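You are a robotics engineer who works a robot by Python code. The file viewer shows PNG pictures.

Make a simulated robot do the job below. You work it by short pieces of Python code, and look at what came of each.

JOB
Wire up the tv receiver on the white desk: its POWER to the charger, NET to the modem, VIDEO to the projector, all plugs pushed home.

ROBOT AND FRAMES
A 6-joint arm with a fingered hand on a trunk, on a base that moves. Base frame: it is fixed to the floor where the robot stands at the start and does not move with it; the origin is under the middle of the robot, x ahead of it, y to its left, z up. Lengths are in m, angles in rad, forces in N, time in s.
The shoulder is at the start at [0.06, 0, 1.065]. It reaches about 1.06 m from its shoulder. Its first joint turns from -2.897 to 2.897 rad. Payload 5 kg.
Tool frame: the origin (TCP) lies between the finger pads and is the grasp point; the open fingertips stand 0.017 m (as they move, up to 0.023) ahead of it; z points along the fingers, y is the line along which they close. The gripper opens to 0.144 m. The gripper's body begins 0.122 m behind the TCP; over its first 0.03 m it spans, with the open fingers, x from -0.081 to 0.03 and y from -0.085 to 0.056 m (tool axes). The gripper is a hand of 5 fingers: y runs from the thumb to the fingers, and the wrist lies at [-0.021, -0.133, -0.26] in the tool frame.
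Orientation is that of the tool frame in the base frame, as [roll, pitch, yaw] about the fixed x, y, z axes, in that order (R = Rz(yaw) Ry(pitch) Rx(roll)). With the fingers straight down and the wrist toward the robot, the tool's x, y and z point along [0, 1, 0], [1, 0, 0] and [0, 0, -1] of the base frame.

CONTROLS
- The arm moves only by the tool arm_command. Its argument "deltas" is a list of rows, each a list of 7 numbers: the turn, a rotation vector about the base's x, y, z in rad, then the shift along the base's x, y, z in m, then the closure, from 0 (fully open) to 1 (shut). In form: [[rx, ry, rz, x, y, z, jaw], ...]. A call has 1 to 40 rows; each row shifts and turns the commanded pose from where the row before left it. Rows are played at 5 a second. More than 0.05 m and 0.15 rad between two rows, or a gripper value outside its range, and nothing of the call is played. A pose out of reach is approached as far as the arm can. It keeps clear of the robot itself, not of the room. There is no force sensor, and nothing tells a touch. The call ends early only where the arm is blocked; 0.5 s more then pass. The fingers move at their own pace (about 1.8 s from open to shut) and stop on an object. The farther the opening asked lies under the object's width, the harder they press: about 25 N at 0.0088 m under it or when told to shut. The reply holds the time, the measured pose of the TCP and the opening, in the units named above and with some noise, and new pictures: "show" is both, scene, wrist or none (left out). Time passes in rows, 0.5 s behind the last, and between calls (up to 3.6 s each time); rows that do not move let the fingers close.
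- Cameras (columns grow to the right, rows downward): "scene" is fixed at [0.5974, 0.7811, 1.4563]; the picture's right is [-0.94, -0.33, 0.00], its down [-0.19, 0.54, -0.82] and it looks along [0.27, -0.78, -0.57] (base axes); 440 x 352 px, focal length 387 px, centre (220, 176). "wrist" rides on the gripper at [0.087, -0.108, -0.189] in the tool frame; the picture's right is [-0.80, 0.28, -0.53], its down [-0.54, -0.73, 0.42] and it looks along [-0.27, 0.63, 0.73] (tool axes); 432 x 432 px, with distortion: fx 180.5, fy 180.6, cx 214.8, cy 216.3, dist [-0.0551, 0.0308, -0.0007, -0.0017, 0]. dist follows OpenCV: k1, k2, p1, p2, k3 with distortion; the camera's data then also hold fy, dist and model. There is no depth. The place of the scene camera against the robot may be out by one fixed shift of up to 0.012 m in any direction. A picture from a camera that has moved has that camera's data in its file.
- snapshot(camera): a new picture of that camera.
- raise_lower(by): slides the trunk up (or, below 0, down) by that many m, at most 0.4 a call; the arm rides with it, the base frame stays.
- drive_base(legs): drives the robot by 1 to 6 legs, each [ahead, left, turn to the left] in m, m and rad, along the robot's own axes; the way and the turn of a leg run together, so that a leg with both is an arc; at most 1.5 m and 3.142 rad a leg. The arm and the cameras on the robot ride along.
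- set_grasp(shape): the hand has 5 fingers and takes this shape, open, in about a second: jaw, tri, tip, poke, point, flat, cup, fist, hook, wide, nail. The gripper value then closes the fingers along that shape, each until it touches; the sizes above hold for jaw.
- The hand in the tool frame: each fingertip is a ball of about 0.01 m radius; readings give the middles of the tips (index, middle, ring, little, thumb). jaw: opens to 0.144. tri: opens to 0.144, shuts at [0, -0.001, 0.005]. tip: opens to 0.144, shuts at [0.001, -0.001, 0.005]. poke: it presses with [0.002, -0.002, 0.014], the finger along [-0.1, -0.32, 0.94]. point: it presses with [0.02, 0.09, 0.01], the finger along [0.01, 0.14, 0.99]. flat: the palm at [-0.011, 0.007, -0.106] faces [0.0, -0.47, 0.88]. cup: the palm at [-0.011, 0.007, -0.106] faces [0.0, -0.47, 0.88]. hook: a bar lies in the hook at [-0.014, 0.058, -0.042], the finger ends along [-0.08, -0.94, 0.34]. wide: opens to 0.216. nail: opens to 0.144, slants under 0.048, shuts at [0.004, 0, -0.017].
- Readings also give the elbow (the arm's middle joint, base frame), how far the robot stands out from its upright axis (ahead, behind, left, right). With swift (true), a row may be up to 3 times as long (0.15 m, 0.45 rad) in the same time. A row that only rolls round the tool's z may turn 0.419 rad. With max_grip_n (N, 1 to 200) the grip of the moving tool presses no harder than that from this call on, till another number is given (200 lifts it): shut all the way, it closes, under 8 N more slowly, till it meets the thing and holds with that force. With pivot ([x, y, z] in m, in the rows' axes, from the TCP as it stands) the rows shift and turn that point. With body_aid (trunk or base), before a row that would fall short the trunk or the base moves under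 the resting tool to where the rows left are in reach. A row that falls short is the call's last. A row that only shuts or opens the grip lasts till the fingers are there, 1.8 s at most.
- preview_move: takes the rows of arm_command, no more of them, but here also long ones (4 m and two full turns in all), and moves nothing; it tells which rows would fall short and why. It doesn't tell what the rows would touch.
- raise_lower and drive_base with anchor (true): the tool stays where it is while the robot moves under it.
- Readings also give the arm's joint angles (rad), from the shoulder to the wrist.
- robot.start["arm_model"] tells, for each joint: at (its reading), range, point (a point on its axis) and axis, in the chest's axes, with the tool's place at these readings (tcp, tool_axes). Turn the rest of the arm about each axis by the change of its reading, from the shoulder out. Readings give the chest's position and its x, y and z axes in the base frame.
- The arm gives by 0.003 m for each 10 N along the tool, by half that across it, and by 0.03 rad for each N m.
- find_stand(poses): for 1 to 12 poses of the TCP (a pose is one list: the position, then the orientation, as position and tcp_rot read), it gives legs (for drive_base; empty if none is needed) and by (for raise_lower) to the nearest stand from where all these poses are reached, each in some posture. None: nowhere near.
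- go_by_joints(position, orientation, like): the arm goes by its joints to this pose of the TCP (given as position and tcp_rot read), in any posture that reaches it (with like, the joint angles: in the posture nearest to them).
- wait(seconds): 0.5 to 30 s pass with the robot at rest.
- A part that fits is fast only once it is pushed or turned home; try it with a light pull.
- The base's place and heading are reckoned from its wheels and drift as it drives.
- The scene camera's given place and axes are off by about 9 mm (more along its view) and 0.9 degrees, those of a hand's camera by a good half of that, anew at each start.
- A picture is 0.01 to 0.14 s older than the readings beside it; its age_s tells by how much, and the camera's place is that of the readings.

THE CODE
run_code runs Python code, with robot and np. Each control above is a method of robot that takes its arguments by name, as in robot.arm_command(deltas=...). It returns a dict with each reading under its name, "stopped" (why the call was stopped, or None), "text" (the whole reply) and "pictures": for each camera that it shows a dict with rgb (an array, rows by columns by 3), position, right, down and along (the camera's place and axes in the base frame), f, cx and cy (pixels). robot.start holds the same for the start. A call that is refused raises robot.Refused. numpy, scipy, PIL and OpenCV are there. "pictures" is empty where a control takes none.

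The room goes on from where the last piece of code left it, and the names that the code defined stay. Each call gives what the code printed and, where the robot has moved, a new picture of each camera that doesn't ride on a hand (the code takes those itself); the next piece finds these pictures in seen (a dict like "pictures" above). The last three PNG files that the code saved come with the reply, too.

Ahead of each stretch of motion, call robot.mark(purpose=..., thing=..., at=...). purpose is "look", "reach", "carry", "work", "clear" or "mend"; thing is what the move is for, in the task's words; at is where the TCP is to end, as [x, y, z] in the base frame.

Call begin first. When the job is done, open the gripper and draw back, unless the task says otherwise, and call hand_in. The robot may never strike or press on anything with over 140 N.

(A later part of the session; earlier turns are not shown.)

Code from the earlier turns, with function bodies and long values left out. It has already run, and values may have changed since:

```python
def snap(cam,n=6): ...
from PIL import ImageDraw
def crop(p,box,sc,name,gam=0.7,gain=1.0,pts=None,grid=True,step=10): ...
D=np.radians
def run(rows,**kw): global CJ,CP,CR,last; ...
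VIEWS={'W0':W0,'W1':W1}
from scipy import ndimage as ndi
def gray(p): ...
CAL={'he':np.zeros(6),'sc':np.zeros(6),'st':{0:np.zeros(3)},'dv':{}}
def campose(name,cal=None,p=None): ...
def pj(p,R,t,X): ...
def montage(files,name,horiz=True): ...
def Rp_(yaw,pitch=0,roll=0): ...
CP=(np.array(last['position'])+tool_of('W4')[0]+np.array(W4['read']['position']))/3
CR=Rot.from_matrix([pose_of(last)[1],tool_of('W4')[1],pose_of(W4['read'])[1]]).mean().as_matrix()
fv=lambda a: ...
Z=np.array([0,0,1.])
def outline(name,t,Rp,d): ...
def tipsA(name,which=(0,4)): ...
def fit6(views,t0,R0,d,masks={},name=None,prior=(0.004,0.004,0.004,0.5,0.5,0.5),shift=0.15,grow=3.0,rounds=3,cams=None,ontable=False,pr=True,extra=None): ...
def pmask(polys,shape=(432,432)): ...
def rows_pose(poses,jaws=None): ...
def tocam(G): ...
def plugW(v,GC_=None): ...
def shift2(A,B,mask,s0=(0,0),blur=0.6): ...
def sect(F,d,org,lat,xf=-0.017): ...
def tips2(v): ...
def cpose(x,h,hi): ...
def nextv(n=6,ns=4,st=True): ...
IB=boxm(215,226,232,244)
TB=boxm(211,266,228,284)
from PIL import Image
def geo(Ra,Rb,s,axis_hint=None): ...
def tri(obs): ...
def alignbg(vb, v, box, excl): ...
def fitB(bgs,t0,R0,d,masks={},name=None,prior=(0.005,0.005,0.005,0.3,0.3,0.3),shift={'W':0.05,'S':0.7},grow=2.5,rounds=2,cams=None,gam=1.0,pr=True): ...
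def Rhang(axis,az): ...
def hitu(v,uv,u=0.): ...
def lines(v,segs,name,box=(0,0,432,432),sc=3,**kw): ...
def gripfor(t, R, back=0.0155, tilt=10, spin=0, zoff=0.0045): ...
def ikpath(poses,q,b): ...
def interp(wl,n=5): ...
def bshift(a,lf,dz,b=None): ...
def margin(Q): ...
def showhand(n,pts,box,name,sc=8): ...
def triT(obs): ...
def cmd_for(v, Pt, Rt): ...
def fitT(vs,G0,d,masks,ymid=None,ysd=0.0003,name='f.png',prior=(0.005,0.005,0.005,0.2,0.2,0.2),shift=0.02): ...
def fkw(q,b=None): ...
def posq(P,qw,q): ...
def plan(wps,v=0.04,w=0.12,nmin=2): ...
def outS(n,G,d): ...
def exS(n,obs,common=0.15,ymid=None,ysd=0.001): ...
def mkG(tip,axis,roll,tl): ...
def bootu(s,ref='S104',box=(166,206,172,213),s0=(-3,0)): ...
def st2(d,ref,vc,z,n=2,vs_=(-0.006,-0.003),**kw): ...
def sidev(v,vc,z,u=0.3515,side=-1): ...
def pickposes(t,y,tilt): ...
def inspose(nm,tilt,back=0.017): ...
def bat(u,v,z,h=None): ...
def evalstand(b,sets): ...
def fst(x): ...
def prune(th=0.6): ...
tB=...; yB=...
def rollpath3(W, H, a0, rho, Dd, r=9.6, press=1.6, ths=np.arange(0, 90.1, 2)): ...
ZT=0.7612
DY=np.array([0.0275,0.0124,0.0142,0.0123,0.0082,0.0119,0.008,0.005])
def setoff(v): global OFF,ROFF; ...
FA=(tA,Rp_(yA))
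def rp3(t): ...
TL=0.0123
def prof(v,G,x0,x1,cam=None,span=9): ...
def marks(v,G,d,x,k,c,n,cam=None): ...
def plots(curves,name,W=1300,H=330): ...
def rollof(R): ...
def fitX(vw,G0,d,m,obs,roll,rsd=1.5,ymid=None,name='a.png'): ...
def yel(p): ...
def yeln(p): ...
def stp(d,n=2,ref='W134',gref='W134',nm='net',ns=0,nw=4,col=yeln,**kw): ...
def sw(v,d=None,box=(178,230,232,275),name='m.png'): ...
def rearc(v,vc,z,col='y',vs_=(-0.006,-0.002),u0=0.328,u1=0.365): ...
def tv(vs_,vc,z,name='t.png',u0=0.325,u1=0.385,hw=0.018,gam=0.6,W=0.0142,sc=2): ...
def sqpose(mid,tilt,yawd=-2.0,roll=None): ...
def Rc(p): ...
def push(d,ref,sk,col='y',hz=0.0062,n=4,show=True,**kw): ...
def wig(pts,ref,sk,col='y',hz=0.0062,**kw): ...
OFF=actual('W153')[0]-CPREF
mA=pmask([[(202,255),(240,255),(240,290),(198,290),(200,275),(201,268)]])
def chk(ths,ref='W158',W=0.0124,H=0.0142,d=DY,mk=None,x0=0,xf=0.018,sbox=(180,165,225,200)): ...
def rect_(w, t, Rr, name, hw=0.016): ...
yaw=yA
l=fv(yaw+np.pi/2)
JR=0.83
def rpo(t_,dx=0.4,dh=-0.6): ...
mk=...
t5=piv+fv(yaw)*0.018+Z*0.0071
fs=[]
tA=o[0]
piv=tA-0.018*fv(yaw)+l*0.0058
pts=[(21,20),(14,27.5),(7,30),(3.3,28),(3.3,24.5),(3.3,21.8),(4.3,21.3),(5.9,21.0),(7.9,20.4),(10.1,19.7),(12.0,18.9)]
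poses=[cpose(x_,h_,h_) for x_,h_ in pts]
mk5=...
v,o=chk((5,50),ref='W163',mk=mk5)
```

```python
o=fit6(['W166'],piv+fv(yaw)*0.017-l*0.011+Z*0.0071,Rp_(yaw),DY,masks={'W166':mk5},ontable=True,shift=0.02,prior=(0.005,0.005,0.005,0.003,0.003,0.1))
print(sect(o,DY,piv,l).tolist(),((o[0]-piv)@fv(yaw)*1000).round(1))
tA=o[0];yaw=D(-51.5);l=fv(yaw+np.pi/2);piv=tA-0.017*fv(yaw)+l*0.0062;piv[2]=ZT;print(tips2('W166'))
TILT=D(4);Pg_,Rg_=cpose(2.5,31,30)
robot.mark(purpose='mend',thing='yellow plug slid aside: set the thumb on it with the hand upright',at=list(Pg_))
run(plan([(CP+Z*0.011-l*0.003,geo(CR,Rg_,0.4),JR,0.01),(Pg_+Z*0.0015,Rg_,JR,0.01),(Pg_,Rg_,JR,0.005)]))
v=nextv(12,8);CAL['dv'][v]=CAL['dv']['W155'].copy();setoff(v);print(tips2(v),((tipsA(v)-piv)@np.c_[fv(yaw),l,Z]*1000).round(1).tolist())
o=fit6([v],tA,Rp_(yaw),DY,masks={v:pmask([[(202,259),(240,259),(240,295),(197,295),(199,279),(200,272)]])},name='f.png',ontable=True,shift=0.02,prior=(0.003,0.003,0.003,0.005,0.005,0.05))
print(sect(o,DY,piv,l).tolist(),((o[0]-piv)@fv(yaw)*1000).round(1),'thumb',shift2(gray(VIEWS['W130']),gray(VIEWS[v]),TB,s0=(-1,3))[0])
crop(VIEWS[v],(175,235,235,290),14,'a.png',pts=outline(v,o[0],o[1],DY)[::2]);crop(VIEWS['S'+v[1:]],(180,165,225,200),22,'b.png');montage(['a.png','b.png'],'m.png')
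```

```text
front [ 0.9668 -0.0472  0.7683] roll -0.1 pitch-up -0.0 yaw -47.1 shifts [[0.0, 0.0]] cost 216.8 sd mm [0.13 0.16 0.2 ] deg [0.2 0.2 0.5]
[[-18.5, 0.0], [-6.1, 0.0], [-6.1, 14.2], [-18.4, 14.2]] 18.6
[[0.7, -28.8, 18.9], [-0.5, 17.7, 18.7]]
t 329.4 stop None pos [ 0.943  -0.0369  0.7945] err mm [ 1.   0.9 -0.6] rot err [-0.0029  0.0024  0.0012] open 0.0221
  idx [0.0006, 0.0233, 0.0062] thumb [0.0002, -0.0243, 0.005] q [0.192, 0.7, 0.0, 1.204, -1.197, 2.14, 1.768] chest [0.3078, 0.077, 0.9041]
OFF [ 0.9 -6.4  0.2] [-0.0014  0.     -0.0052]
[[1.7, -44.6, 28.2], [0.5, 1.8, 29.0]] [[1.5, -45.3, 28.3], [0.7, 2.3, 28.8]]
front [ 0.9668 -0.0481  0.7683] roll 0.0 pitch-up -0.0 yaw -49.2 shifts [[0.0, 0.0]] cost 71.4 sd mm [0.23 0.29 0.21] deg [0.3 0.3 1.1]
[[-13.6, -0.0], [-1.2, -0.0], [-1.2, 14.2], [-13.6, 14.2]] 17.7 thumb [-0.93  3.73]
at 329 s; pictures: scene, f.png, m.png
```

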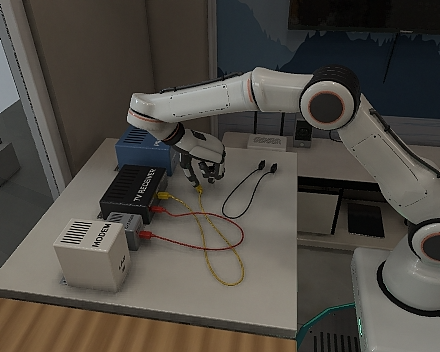

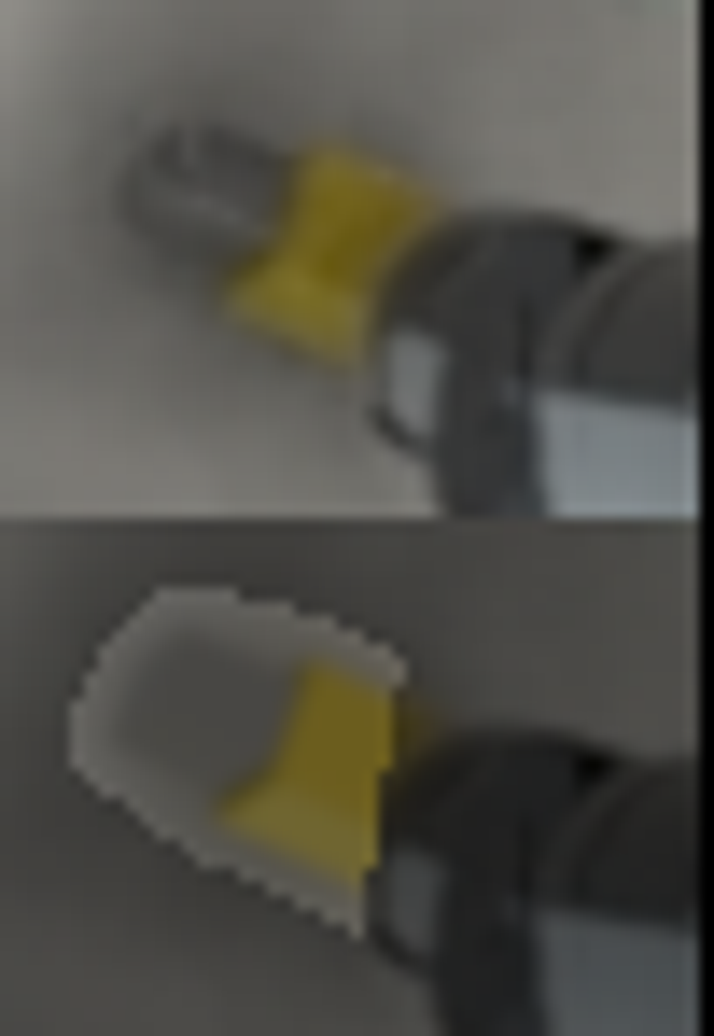

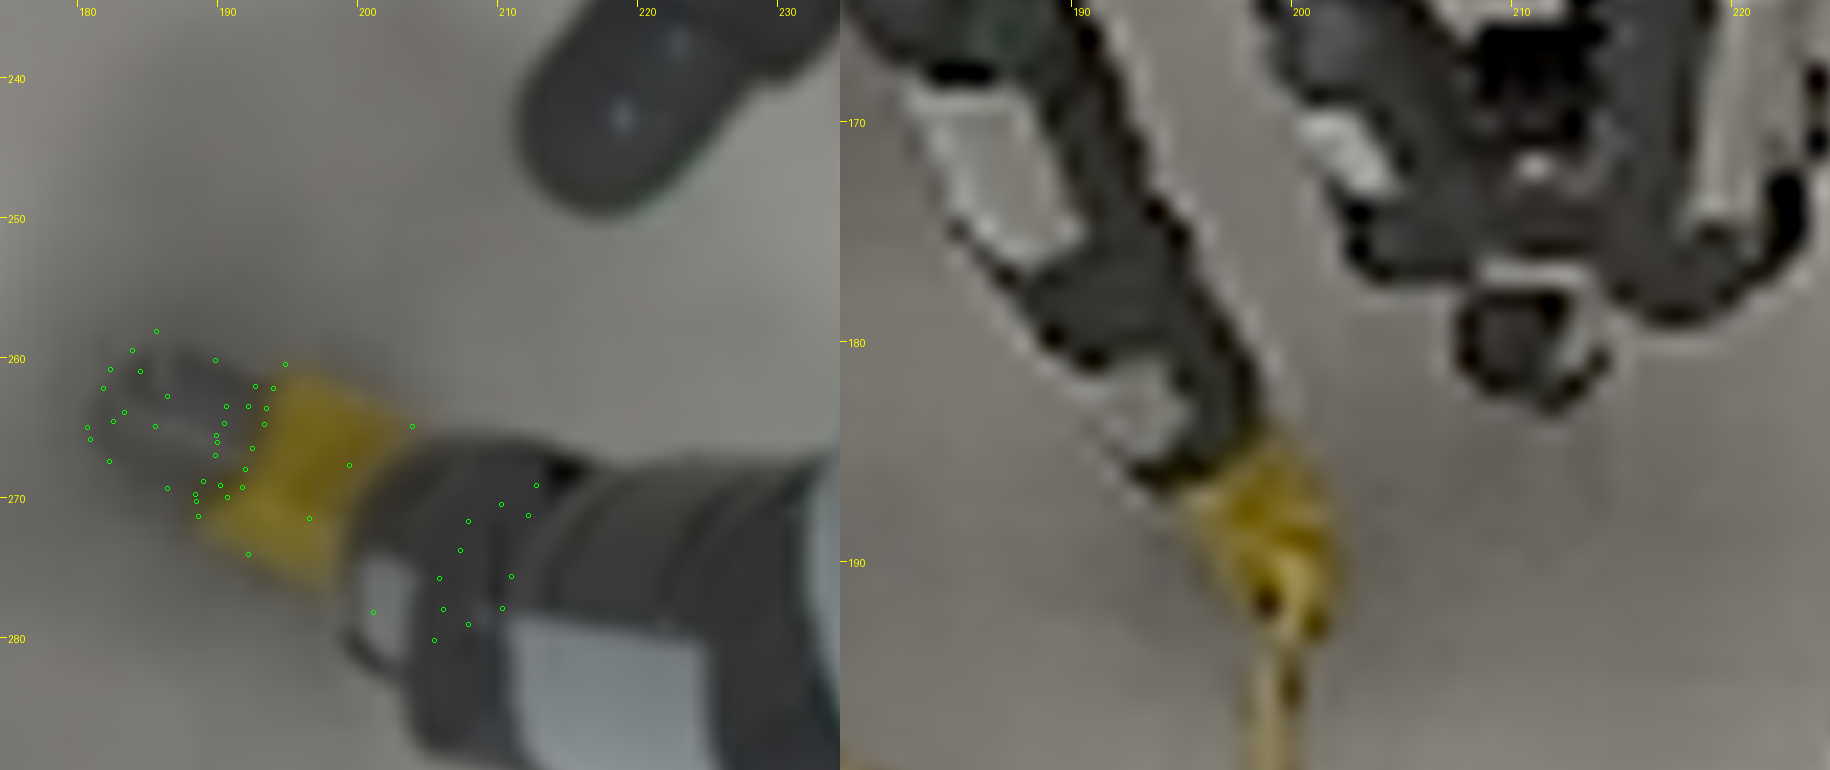

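```python
piv=piv-l*0.0011+fv(yaw)*0.0002;OFF=OFF+Z*0.0009
pts=[(2.1,26.5),(2.1,23.8),(2.1,21.8),(3.2,21.6),(4.9,21.3),(6.9,20.9),(9.0,20.3),(10.8,19.6)]
poses=[cpose(x_,h_,h_-1) for x_,h_ in pts]
robot.mark(purpose='work',thing='roll the yellow plug onto its flat side',at=list(cpose(22,14,14)[0]))
run(rows_pose(poses,[JR]*len(poses)))
v,o=chk((0,45),ref='W167',mk=mk5)
print(((tipsA(v)-piv)@np.c_[fv(yaw),l,Z]*1000).round(1).tolist())
```

```text
t 331.1 stop None pos [ 0.9501 -0.0317  0.7858] err mm [2.2 0.8 1.1] rot err [ 0.0033 -0.0013 -0.0017] open 0.0225
  idx [0.0006, 0.0233, 0.0062] thumb [-0.0003, -0.0253, 0.0041] q [0.187, 0.723, 0.0, 1.185, -1.178, 2.128, 1.792] chest [0.3078, 0.0771, 0.9041]
[[0.3, -34.6, 19.5], [-0.4, 11.8, 20.7]] thumb px [0.19 1.05] idx [ 0.07 -0.11]
front [ 0.9689 -0.043   0.7698] roll 18.1 pitch-up -0.8 yaw -55.8 shifts [[-0.0, -0.0]] cost 188.8 sd mm [0.12 0.22 0.33] deg [0.6 1.  0.8]
    0 [[-3.1, 0.2], [8.6, 4.0], [4.2, 17.5], [-7.5, 13.7]] 14.8
front [ 0.9704 -0.0429  0.7707] roll -40.8 pitch-up -3.4 yaw -51.9 shifts [[0.0, -0.0]] cost 133.0 sd mm [0.16 0.17 0.35] deg [1.2 1.3 0.5]
    45 [[-8.8, 9.3], [0.6, 1.2], [9.9, 11.9], [0.5, 20.0]] 15.7
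[[0.1, -35.3, 19.6], [-0.7, 13.3, 21.4]]
at 331 s; pictures: scene, f.png, m.png
```

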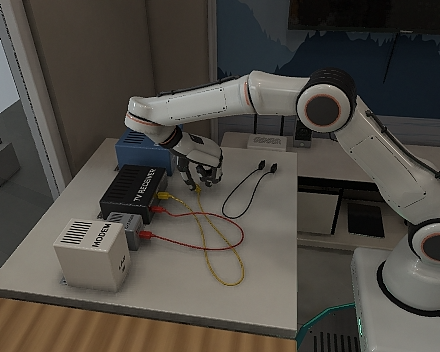

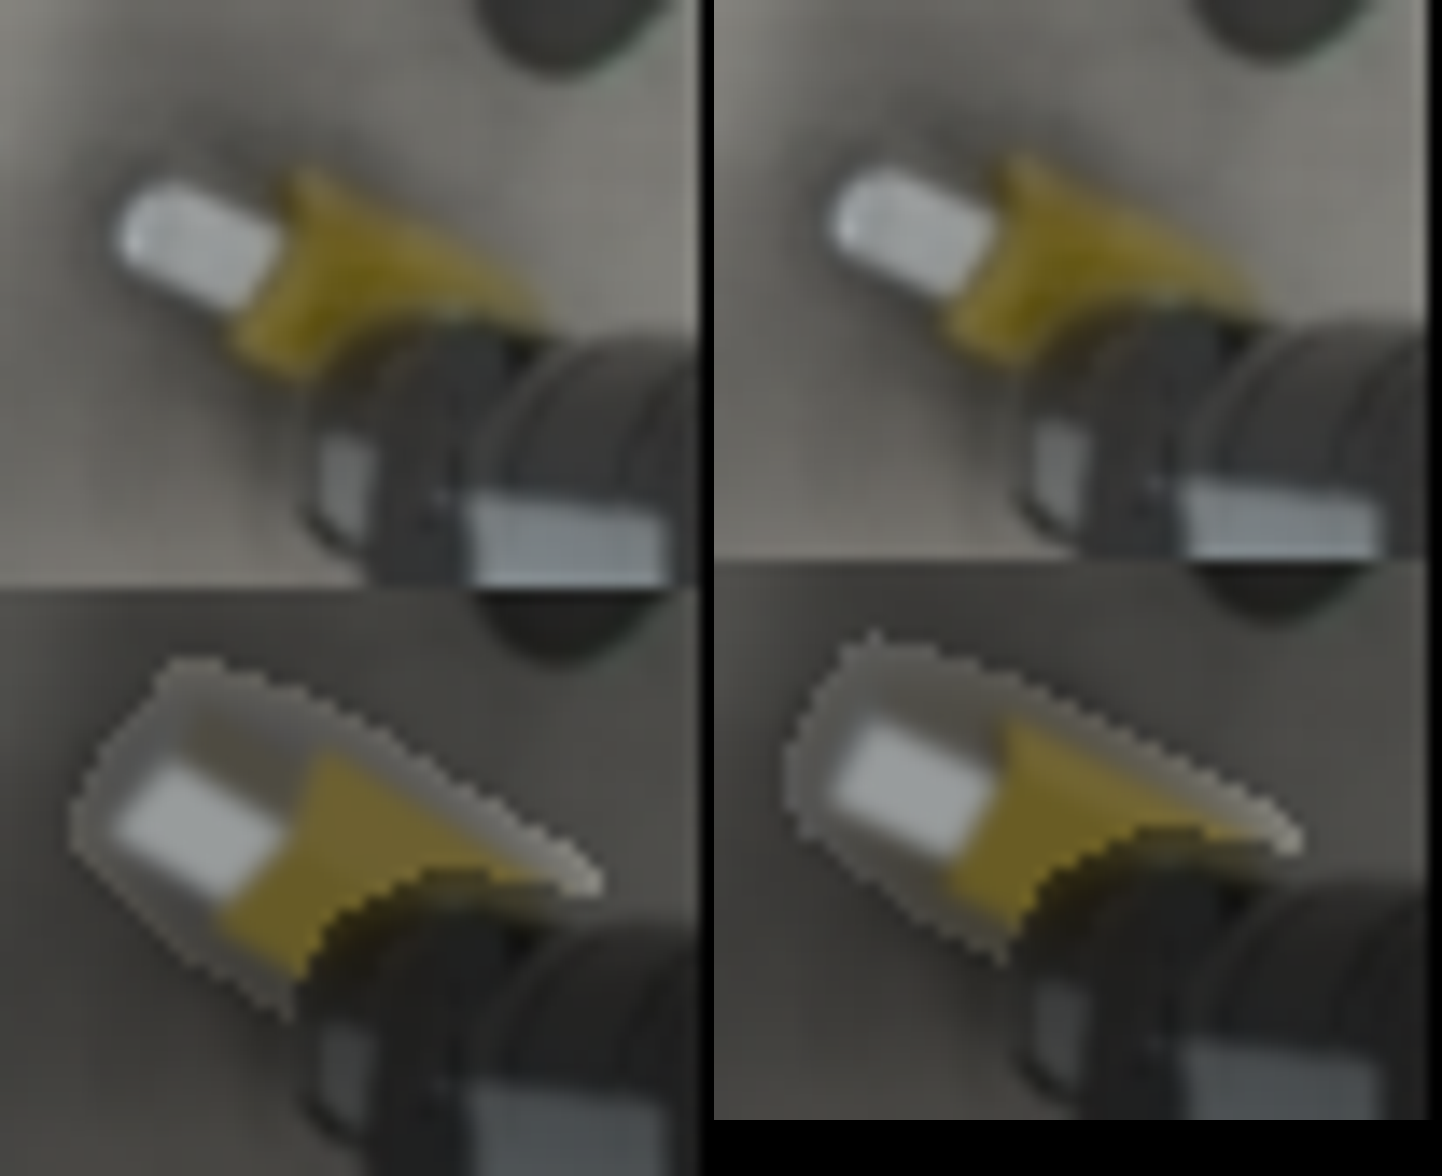

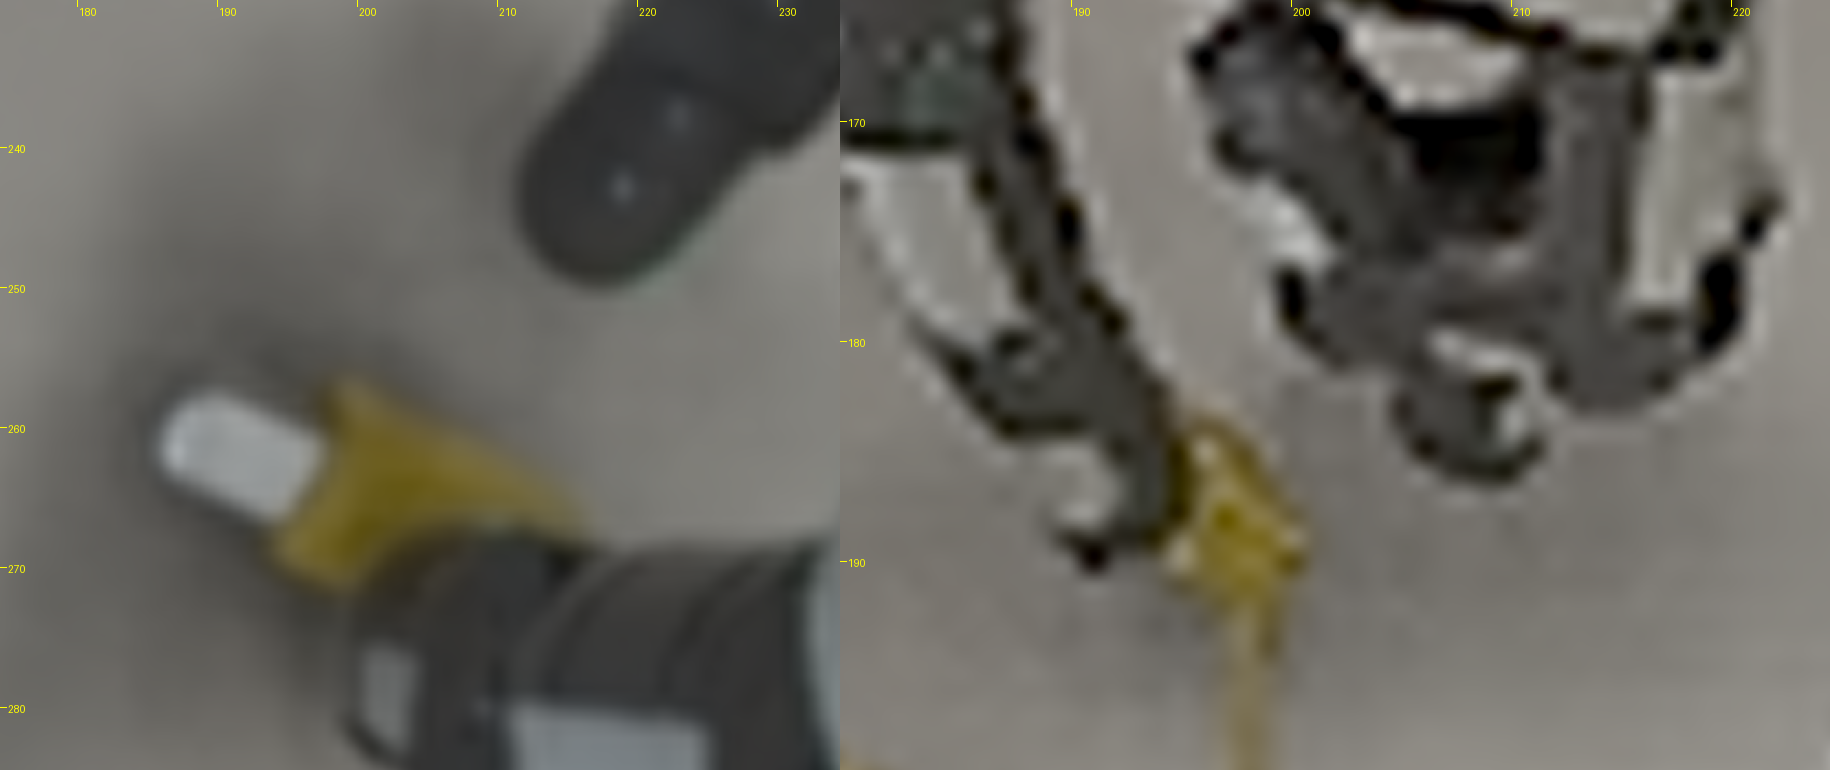

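```python
pts=[(12.5,18.9),(14.1,18.1),(15.7,17.3)]
run(rows_pose([cpose(x_,h_,h_-1) for x_,h_ in pts],[JR]*3))
v,o=chk((45,70),ref='W167',mk=mk5,x0=-0.001,xf=0.017)
print(((tipsA(v)-piv)@np.c_[fv(yaw),l,Z]*1000).round(1).tolist())
```

```text
t 332.3 stop None pos [ 0.9527 -0.0283  0.7832] err mm [1.  1.2 0.8] rot err [-0.0003 -0.0016 -0.0019] open 0.0245
  idx [0.0006, 0.0233, 0.0062] thumb [-0.0001, -0.0225, 0.0041] q [0.182, 0.74, 0.0, 1.164, -1.183, 2.14, 1.789] chest [0.3078, 0.077, 0.904]
[[0.1, -29.9, 16.3], [-0.6, 16.5, 17.4]] thumb px [0.39 0.68] idx [ 0.1  -0.06]
front [ 0.9704 -0.0434  0.7703] roll -53.6 pitch-up 0.1 yaw -50.9 shifts [[-0.0, 0.0]] cost 127.8 sd mm [0.26 0.13 0.27] deg [1.6 1.2 0.8]
    45 [[-9.5, 9.9], [-2.1, -0.1], [9.3, 8.3], [2.0, 18.3]] 16.1
front [ 0.9695 -0.0437  0.7674] roll -90.7 pitch-up -0.1 yaw -49.5 shifts [[-0.0, 0.0]] cost 134.6 sd mm [0.26 0.35 0.35] deg [2.1 1.  1.4]
    70 [[-8.4, 12.5], [-8.5, 0.1], [5.7, -0.1], [5.8, 12.3]] 15.8
[[-0.1, -30.6, 16.4], [-0.8, 15.2, 18.1]]
at 332 s; pictures: scene, f.png, m.png
```

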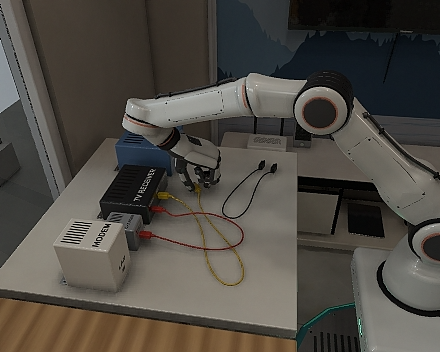

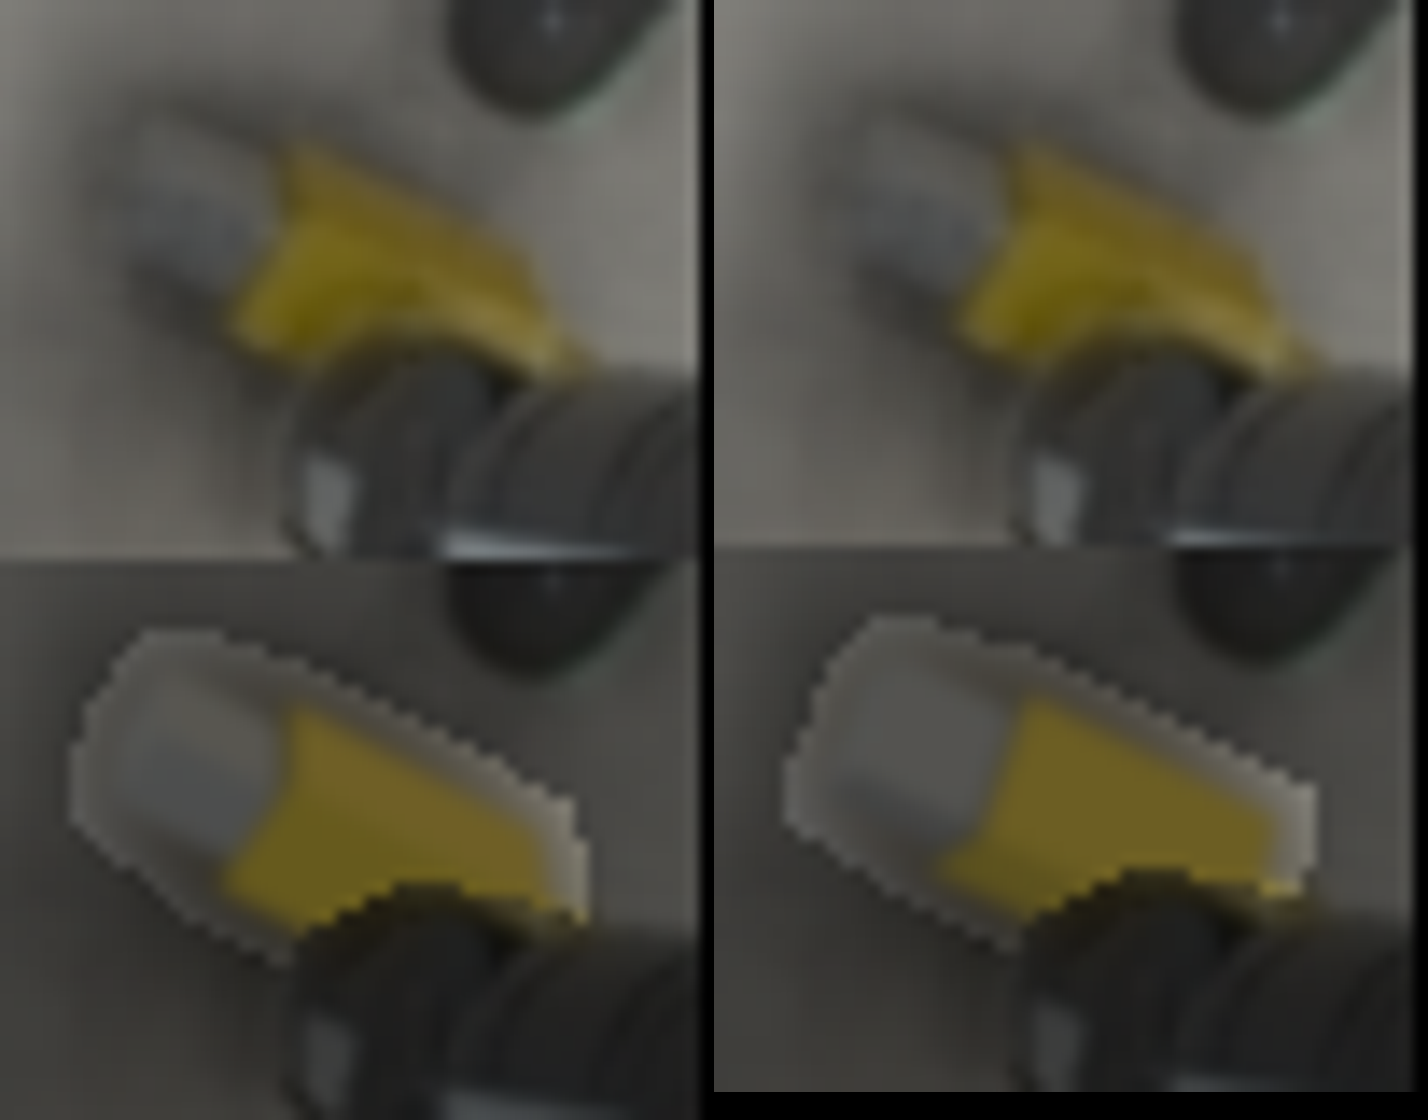

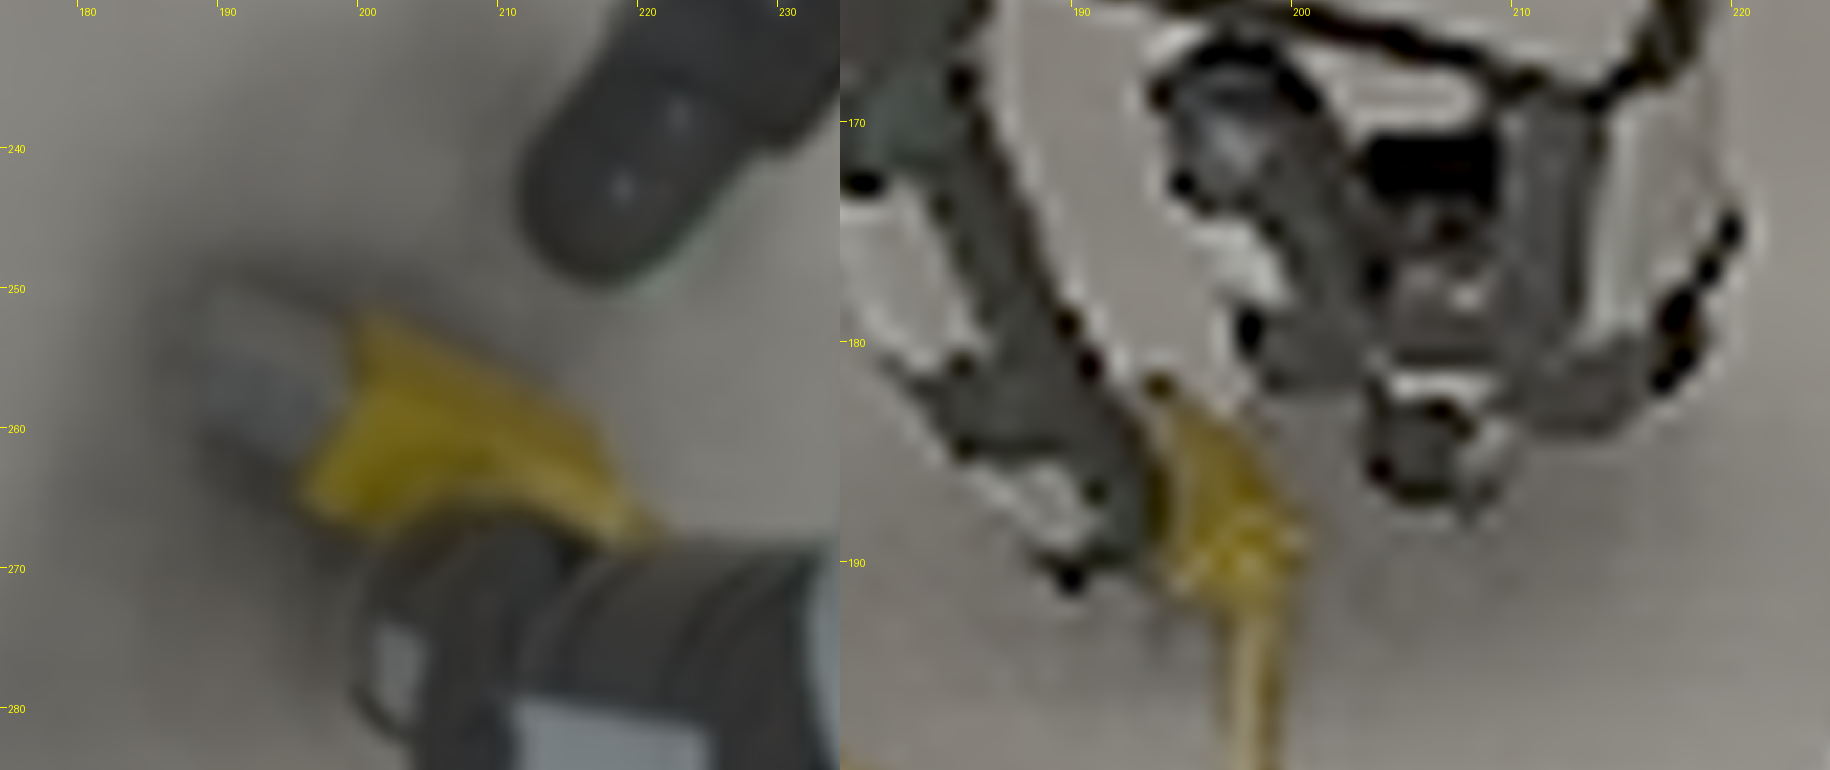

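```python
pts=[(17.2,16.0),(18.6,14.6),(19.7,13.2)]
run(rows_pose([cpose(x_,h_,max(h_-1,13.6)) for x_,h_ in pts],[JR]*3))
v,o=chk((70,90),ref='W167',mk=mk5,x0=-0.004,xf=0.017)
print(((tipsA(v)-piv)@np.c_[fv(yaw),l,Z]*1000).round(1).tolist());rect_(v,o[0],o[1],'r.png')
```

```text
t 333.2 stop None pos [ 0.9562 -0.0248  0.7784] err mm [ 1.2  2.1 -0.6] rot err [ 0.0007  0.0002 -0.002 ] open 0.021
  idx [0.0006, 0.0233, 0.0062] thumb [0.0002, -0.023, 0.0052] q [0.171, 0.775, 0.0, 1.126, -1.229, 2.192, 1.759] chest [0.308, 0.077, 0.9041]
[[0.1, -25.7, 13.4], [-0.6, 20.7, 13.2]] thumb px [ 0.48 -0.73] idx [ 0.19 -0.09]
front [ 0.9687 -0.0457  0.7715] roll -100.1 pitch-up 6.3 yaw -51.1 shifts [[0.0, 0.0]] cost 254.8 sd mm [0.32 0.33 0.37] deg [1.7 0.9 1.2]
    70 [[-8.7, 15.7], [-10.8, 3.6], [3.1, 1.1], [5.3, 13.2]] 16.9
front [ 0.9724 -0.0444  0.7746] roll -94.5 pitch-up 14.3 yaw -53.1 shifts [[0.0, -0.0]] cost 274.5 sd mm [0.34 0.41 0.27] deg [1.6 0.9 1.4]
    90 [[-5.0, 15.7], [-6.1, 3.7], [8.0, 2.6], [9.1, 14.6]] 18.1
[[-0.1, -26.4, 13.5], [-0.4, 19.9, 12.8]]
at 333 s; pictures: scene, f.png, m.png, r.png
```

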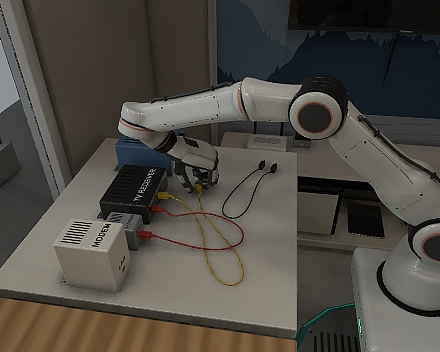

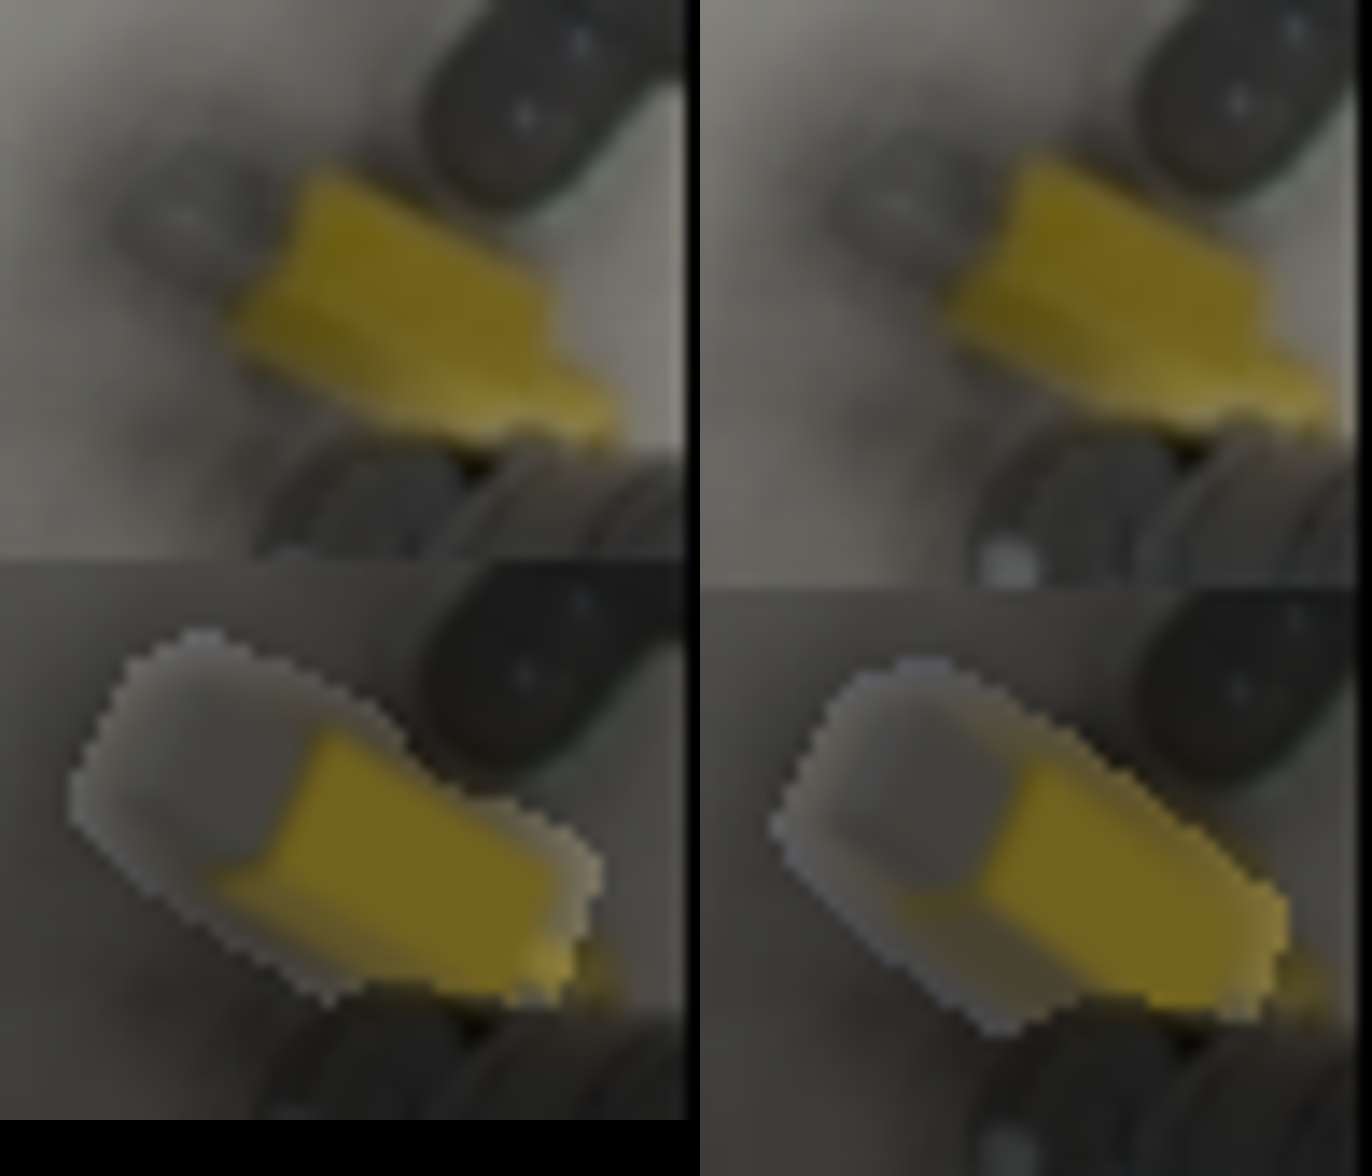

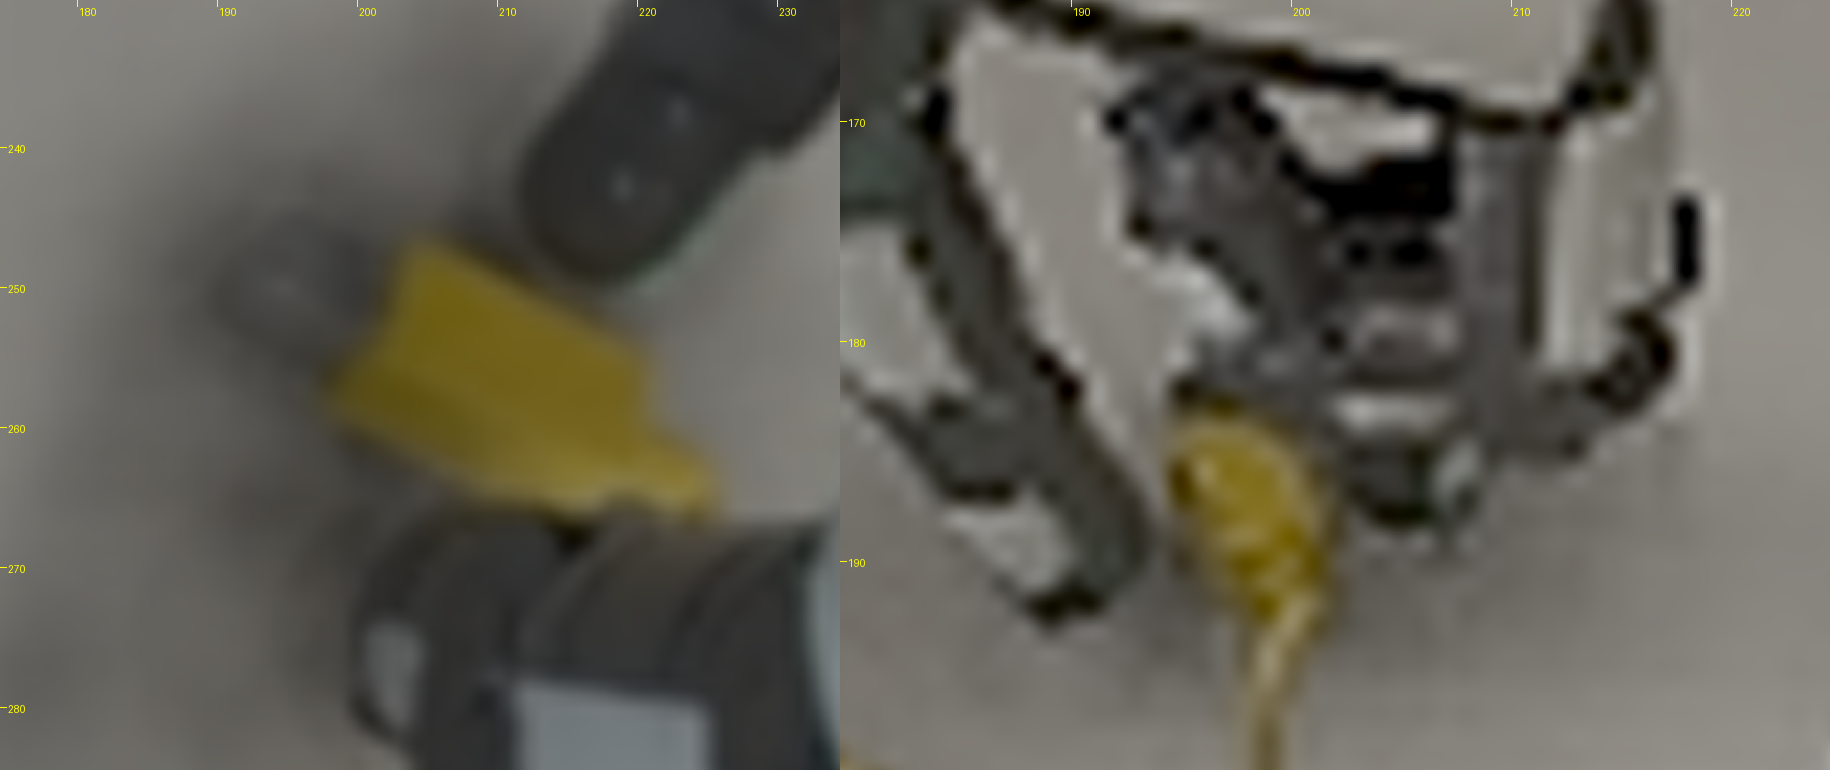

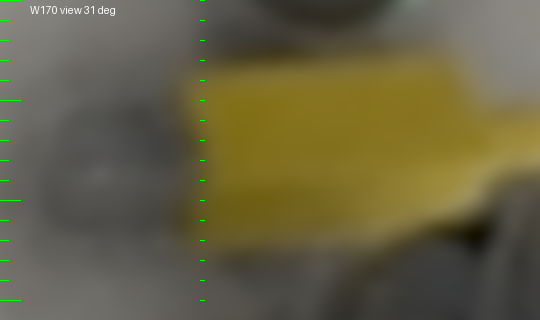

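```python
mk6=pmask([[(199,274),(202,268),(208,265.5),(216,266),(222,267),(240,266),(240,290),(199,290)],[(210,232),(240,232),(240,241),(220,250.5),(214,250),(210,245)]])
for th0,z0 in ((90,0.0062),(0,0.0071)):
    o=fit6(['W170'],piv+fv(yaw)*0.017-l*0.005+Z*z0,Rp_(yaw,0,-D(th0)),DY,masks={'W170':mk6},ontable=True,shift=0.02,prior=(0.005,0.005,0.005,0.003,0.003,0.1))
    print(sect(o,DY,piv,l).tolist(),((o[0]-piv)@fv(yaw)*1000).round(1))
```

```text
front [ 0.9674 -0.0458  0.7694] roll -90.1 pitch-up 4.3 yaw -51.5 shifts [[-0.0, 0.0]] cost 287.9 sd mm [0.25 0.28 0.2 ] deg [0.2 0.2 0.9]
[[-10.8, 13.1], [-10.8, 0.7], [3.4, 0.7], [3.4, 13.1]] 16.2
front [ 0.9674 -0.046   0.7683] roll -0.0 pitch-up 0.1 yaw -49.1 shifts [[0.0, 0.0]] cost 291.3 sd mm [0.16 0.15 0.2 ] deg [0.2 0.2 0.6]
[[-10.8, 0.0], [1.6, -0.0], [1.6, 14.2], [-10.8, 14.2]] 16.3
at 333 s; pictures: none, as the robot has not moved
```

```python
import matplotlib
def prof2(w,t,Rr,xs,hw=0.016):
    C=campose(w)[1];x=Rr[:,0];d=t-C;d/=np.linalg.norm(d);y=np.cross(x,d);y/=np.linalg.norm(y)
    a,b=np.meshgrid(np.arange(xs[0],xs[1],0.0002),np.arange(-hw,hw,0.0001));P=t+a.reshape(-1,1)*x+b.reshape(-1,1)*y;p=pj(VIEWS[w],*campose(w),P);I=np.array(VIEWS[w]['rgb'],float)
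    return b[:,0]*1000,np.stack([ndi.map_coordinates(I[...,c],[p[:,1],p[:,0]],order=3).reshape(a.shape).mean(1) for c in range(3)],1)
VIEWS['W170b']=snap('wrist',40);VIEWS['W170']['rgb']=VIEWS['W170b']['rgb'];del VIEWS['W170b']
def rect2(w,t,Rr,name,hw=0.016,lo=None):
    C=campose(w)[1];x=Rr[:,0];d=t-C;d/=np.linalg.norm(d);y=np.cross(x,d);y/=np.linalg.norm(y)
    a,b=np.meshgrid(np.arange(0.018,-0.036,-0.0001),np.arange(-hw,hw,0.0001));P=t+a.reshape(-1,1)*x+b.reshape(-1,1)*y;p=pj(VIEWS[w],*campose(w),P);I=np.array(VIEWS[w]['rgb'],float)[...,:2].mean(2)
    im=ndi.map_coordinates(I,[p[:,1],p[:,0]],order=3).reshape(a.shape);lo,hi=np.percentile(im[60:260,30:460],[1,99]);im=Image.fromarray((np.clip((im-lo)/(hi-lo),0,1)*255).astype(np.uint8)).convert('RGB');dr=ImageDraw.Draw(im)
    for k in range(0,im.height,20): dr.line([0,k,8 if k%100 else 20,k],fill=(0,255,0));dr.line([200,k,204,k],fill=(0,255,0))
    dr.text((30,4),w,fill=(255,0,0));im.save(name)
L_=[('W170',o[0],o[1]),('W167',np.array([0.9668,-0.0481,0.7683]),Rp_(D(-49.2))),('W158',np.array([0.9604,-0.0521,0.7683]),Rp_(D(-54.6))),('W131',*plugW('W131',tocam(mkG((30.1,1.7,13.85),(0.98,0.04,0.19),12.3,TL)))),('W161',np.array([0.9633,-0.0494,0.7687]),Rp_(D(-53.2))),('W169',np.array([0.9704,-0.0434,0.7703]),Rp_(D(-51)))]
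for i,a in enumerate(L_): rect2(*a,'r%d.png'%i)
montage(['r0.png','r1.png','r2.png'],'q0.png');montage(['r3.png','r4.png','r5.png'],'q1.png');montage(['q0.png','q1.png'],'m.png',False)
```

```text
Traceback (most recent call last):
  File "code371", line 1, in <module>
    import matplotlib
ModuleNotFoundError: No module named 'matplotlib'
at 333 s; pictures: none, as the robot has not moved
```

```python
VIEWS['W170']['rgb']=snap('wrist',40)['rgb']
def rect2(w,t,Rr,name,hw=0.016):
    C=campose(w)[1];x=Rr[:,0];d=t-C;d/=np.linalg.norm(d);y=np.cross(x,d);y/=np.linalg.norm(y)
    a,b=np.meshgrid(np.arange(0.018,-0.036,-0.0001),np.arange(-hw,hw,0.0001));P=t+a.reshape(-1,1)*x+b.reshape(-1,1)*y;p=pj(VIEWS[w],*campose(w),P);I=np.array(VIEWS[w]['rgb'],float)[...,:2].mean(2)
    im=ndi.map_coordinates(I,[p[:,1],p[:,0]],order=3).reshape(a.shape);lo,hi=np.percentile(im[60:260,30:300],[1,99]);im=Image.fromarray((np.clip((im-lo)/(hi-lo),0,1)*255).astype(np.uint8)).convert('RGB');dr=ImageDraw.Draw(im)
    for k in range(0,im.height,20): dr.line([0,k,8 if k%100 else 20,k],fill=(0,255,0));dr.line([200,k,204,k],fill=(0,255,0))
    dr.text((30,4),w,fill=(255,0,0));im.save(name)
L_=[('W170',o[0],o[1]),('W167',np.array([0.9668,-0.0481,0.7683]),Rp_(D(-49.2))),('W158',np.array([0.9604,-0.0521,0.7683]),Rp_(D(-54.6))),('W131',*plugW('W131',tocam(mkG((30.1,1.7,13.85),(0.98,0.04,0.19),12.3,TL)))),('W161',np.array([0.9633,-0.0494,0.7687]),Rp_(D(-53.2))),('W169',np.array([0.9704,-0.0434,0.7703]),Rp_(D(-51)))]
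for i,a in enumerate(L_): rect2(*a,'r%d.png'%i)
montage(['r0.png','r1.png','r2.png'],'q0.png');montage(['r3.png','r4.png','r5.png'],'q1.png');montage(['q0.png','q1.png'],'m.png',False)
```

```text
at 333 s; pictures: m.png
```

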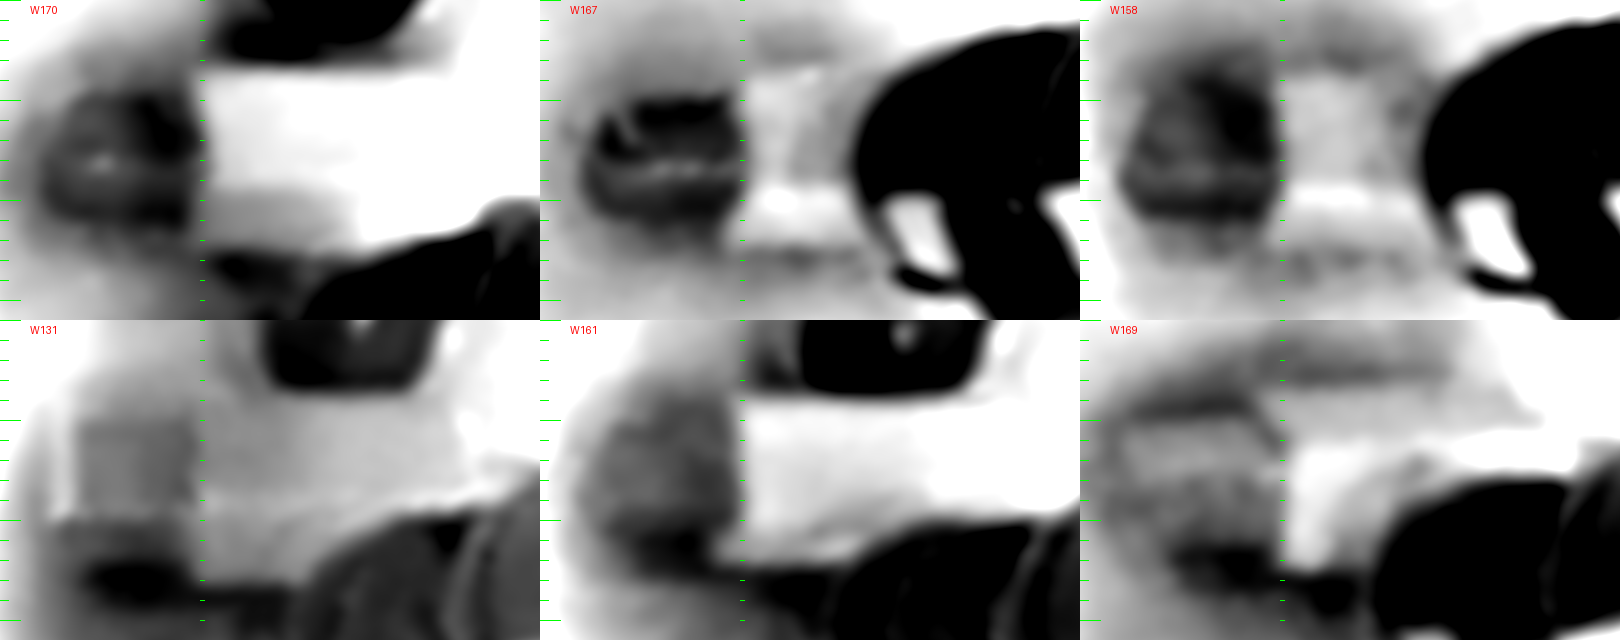

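```python
tA=o[0];yaw=D(-50.5);l=fv(yaw+np.pi/2);piv=tA-0.0175*fv(yaw)+l*0.0062;piv[2]=ZT
JR=0.905;TI=np.array([0.001,0.0171,0.0058]);TT=np.array([0.0003,-0.0183,0.0042]);TILT=D(5)
Pg_,Rg_=cpose(2.6,30.5,28.7)
robot.mark(purpose='mend',thing='yellow plug stood up again: set the thumb on it, fingers narrow',at=list(Pg_))
rows=plan([(CP+Z*0.0145-l*0.002,geo(CR,Rg_,0.4),0.83,0.01),(Pg_+Z*0.002,Rg_,JR,0.01),(Pg_,Rg_,JR,0.005)])
for i,r_ in enumerate(rows): r_[6]=0.83 if i<3 else JR
run(rows)
v=nextv(12,8);CAL['dv'][v]=CAL['dv']['W155'].copy();setoff(v);print(tips2(v),((tipsA(v)-piv)@np.c_[fv(yaw),l,Z]*1000).round(1).tolist())
o=fit6([v],tA,Rp_(yaw),DY,masks={v:mA},name='f.png',ontable=True,shift=0.02,prior=(0.003,0.003,0.003,0.005,0.005,0.05))
print(sect(o,DY,piv,l).tolist(),((o[0]-piv)@fv(yaw)*1000).round(1),'thumb',shift2(gray(VIEWS['W130']),gray(VIEWS[v]),TB)[0],'idx',shift2(gray(VIEWS['W130']),gray(VIEWS[v]),IB)[0])
crop(VIEWS[v],(175,235,235,290),14,'a.png',pts=outline(v,o[0],o[1],DY)[::2]);crop(VIEWS['W130'],(175,235,235,290),14,'b.png');montage(['a.png','b.png'],'m.png')
```

```text
t 334.4 stop None pos [ 0.9469 -0.0293  0.795 ] err mm [0.5 2.6 0.4] rot err [-0.0024  0.0017 -0.0033] open 0.0127
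  idx [0.0011, 0.0158, 0.006] thumb [-0.0005, -0.0191, 0.004] q [0.182, 0.682, 0.0, 1.223, -1.168, 2.096, 1.815] chest [0.3078, 0.077, 0.9041]
OFF [ 0.7 -5.6  2.5] [-0.0015 -0.0012 -0.0123]
[[-0.1, -32.6, 30.1], [-0.7, 2.8, 31.9]] [[0.0, -31.3, 29.9], [-1.5, 3.6, 32.0]]
front [ 0.9665 -0.0461  0.7683] roll 0.0 pitch-up 0.0 yaw -48.3 shifts [[-0.0, -0.0]] cost 52.6 sd mm [0.25 0.28 0.21] deg [0.3 0.3 1.1]
[[-13.8, -0.0], [-1.4, -0.0], [-1.4, 14.2], [-13.8, 14.2]] 17.0 thumb [-0.07 -0.16] idx [-0.4  1. ]
at 334 s; pictures: scene, f.png, m.png
```

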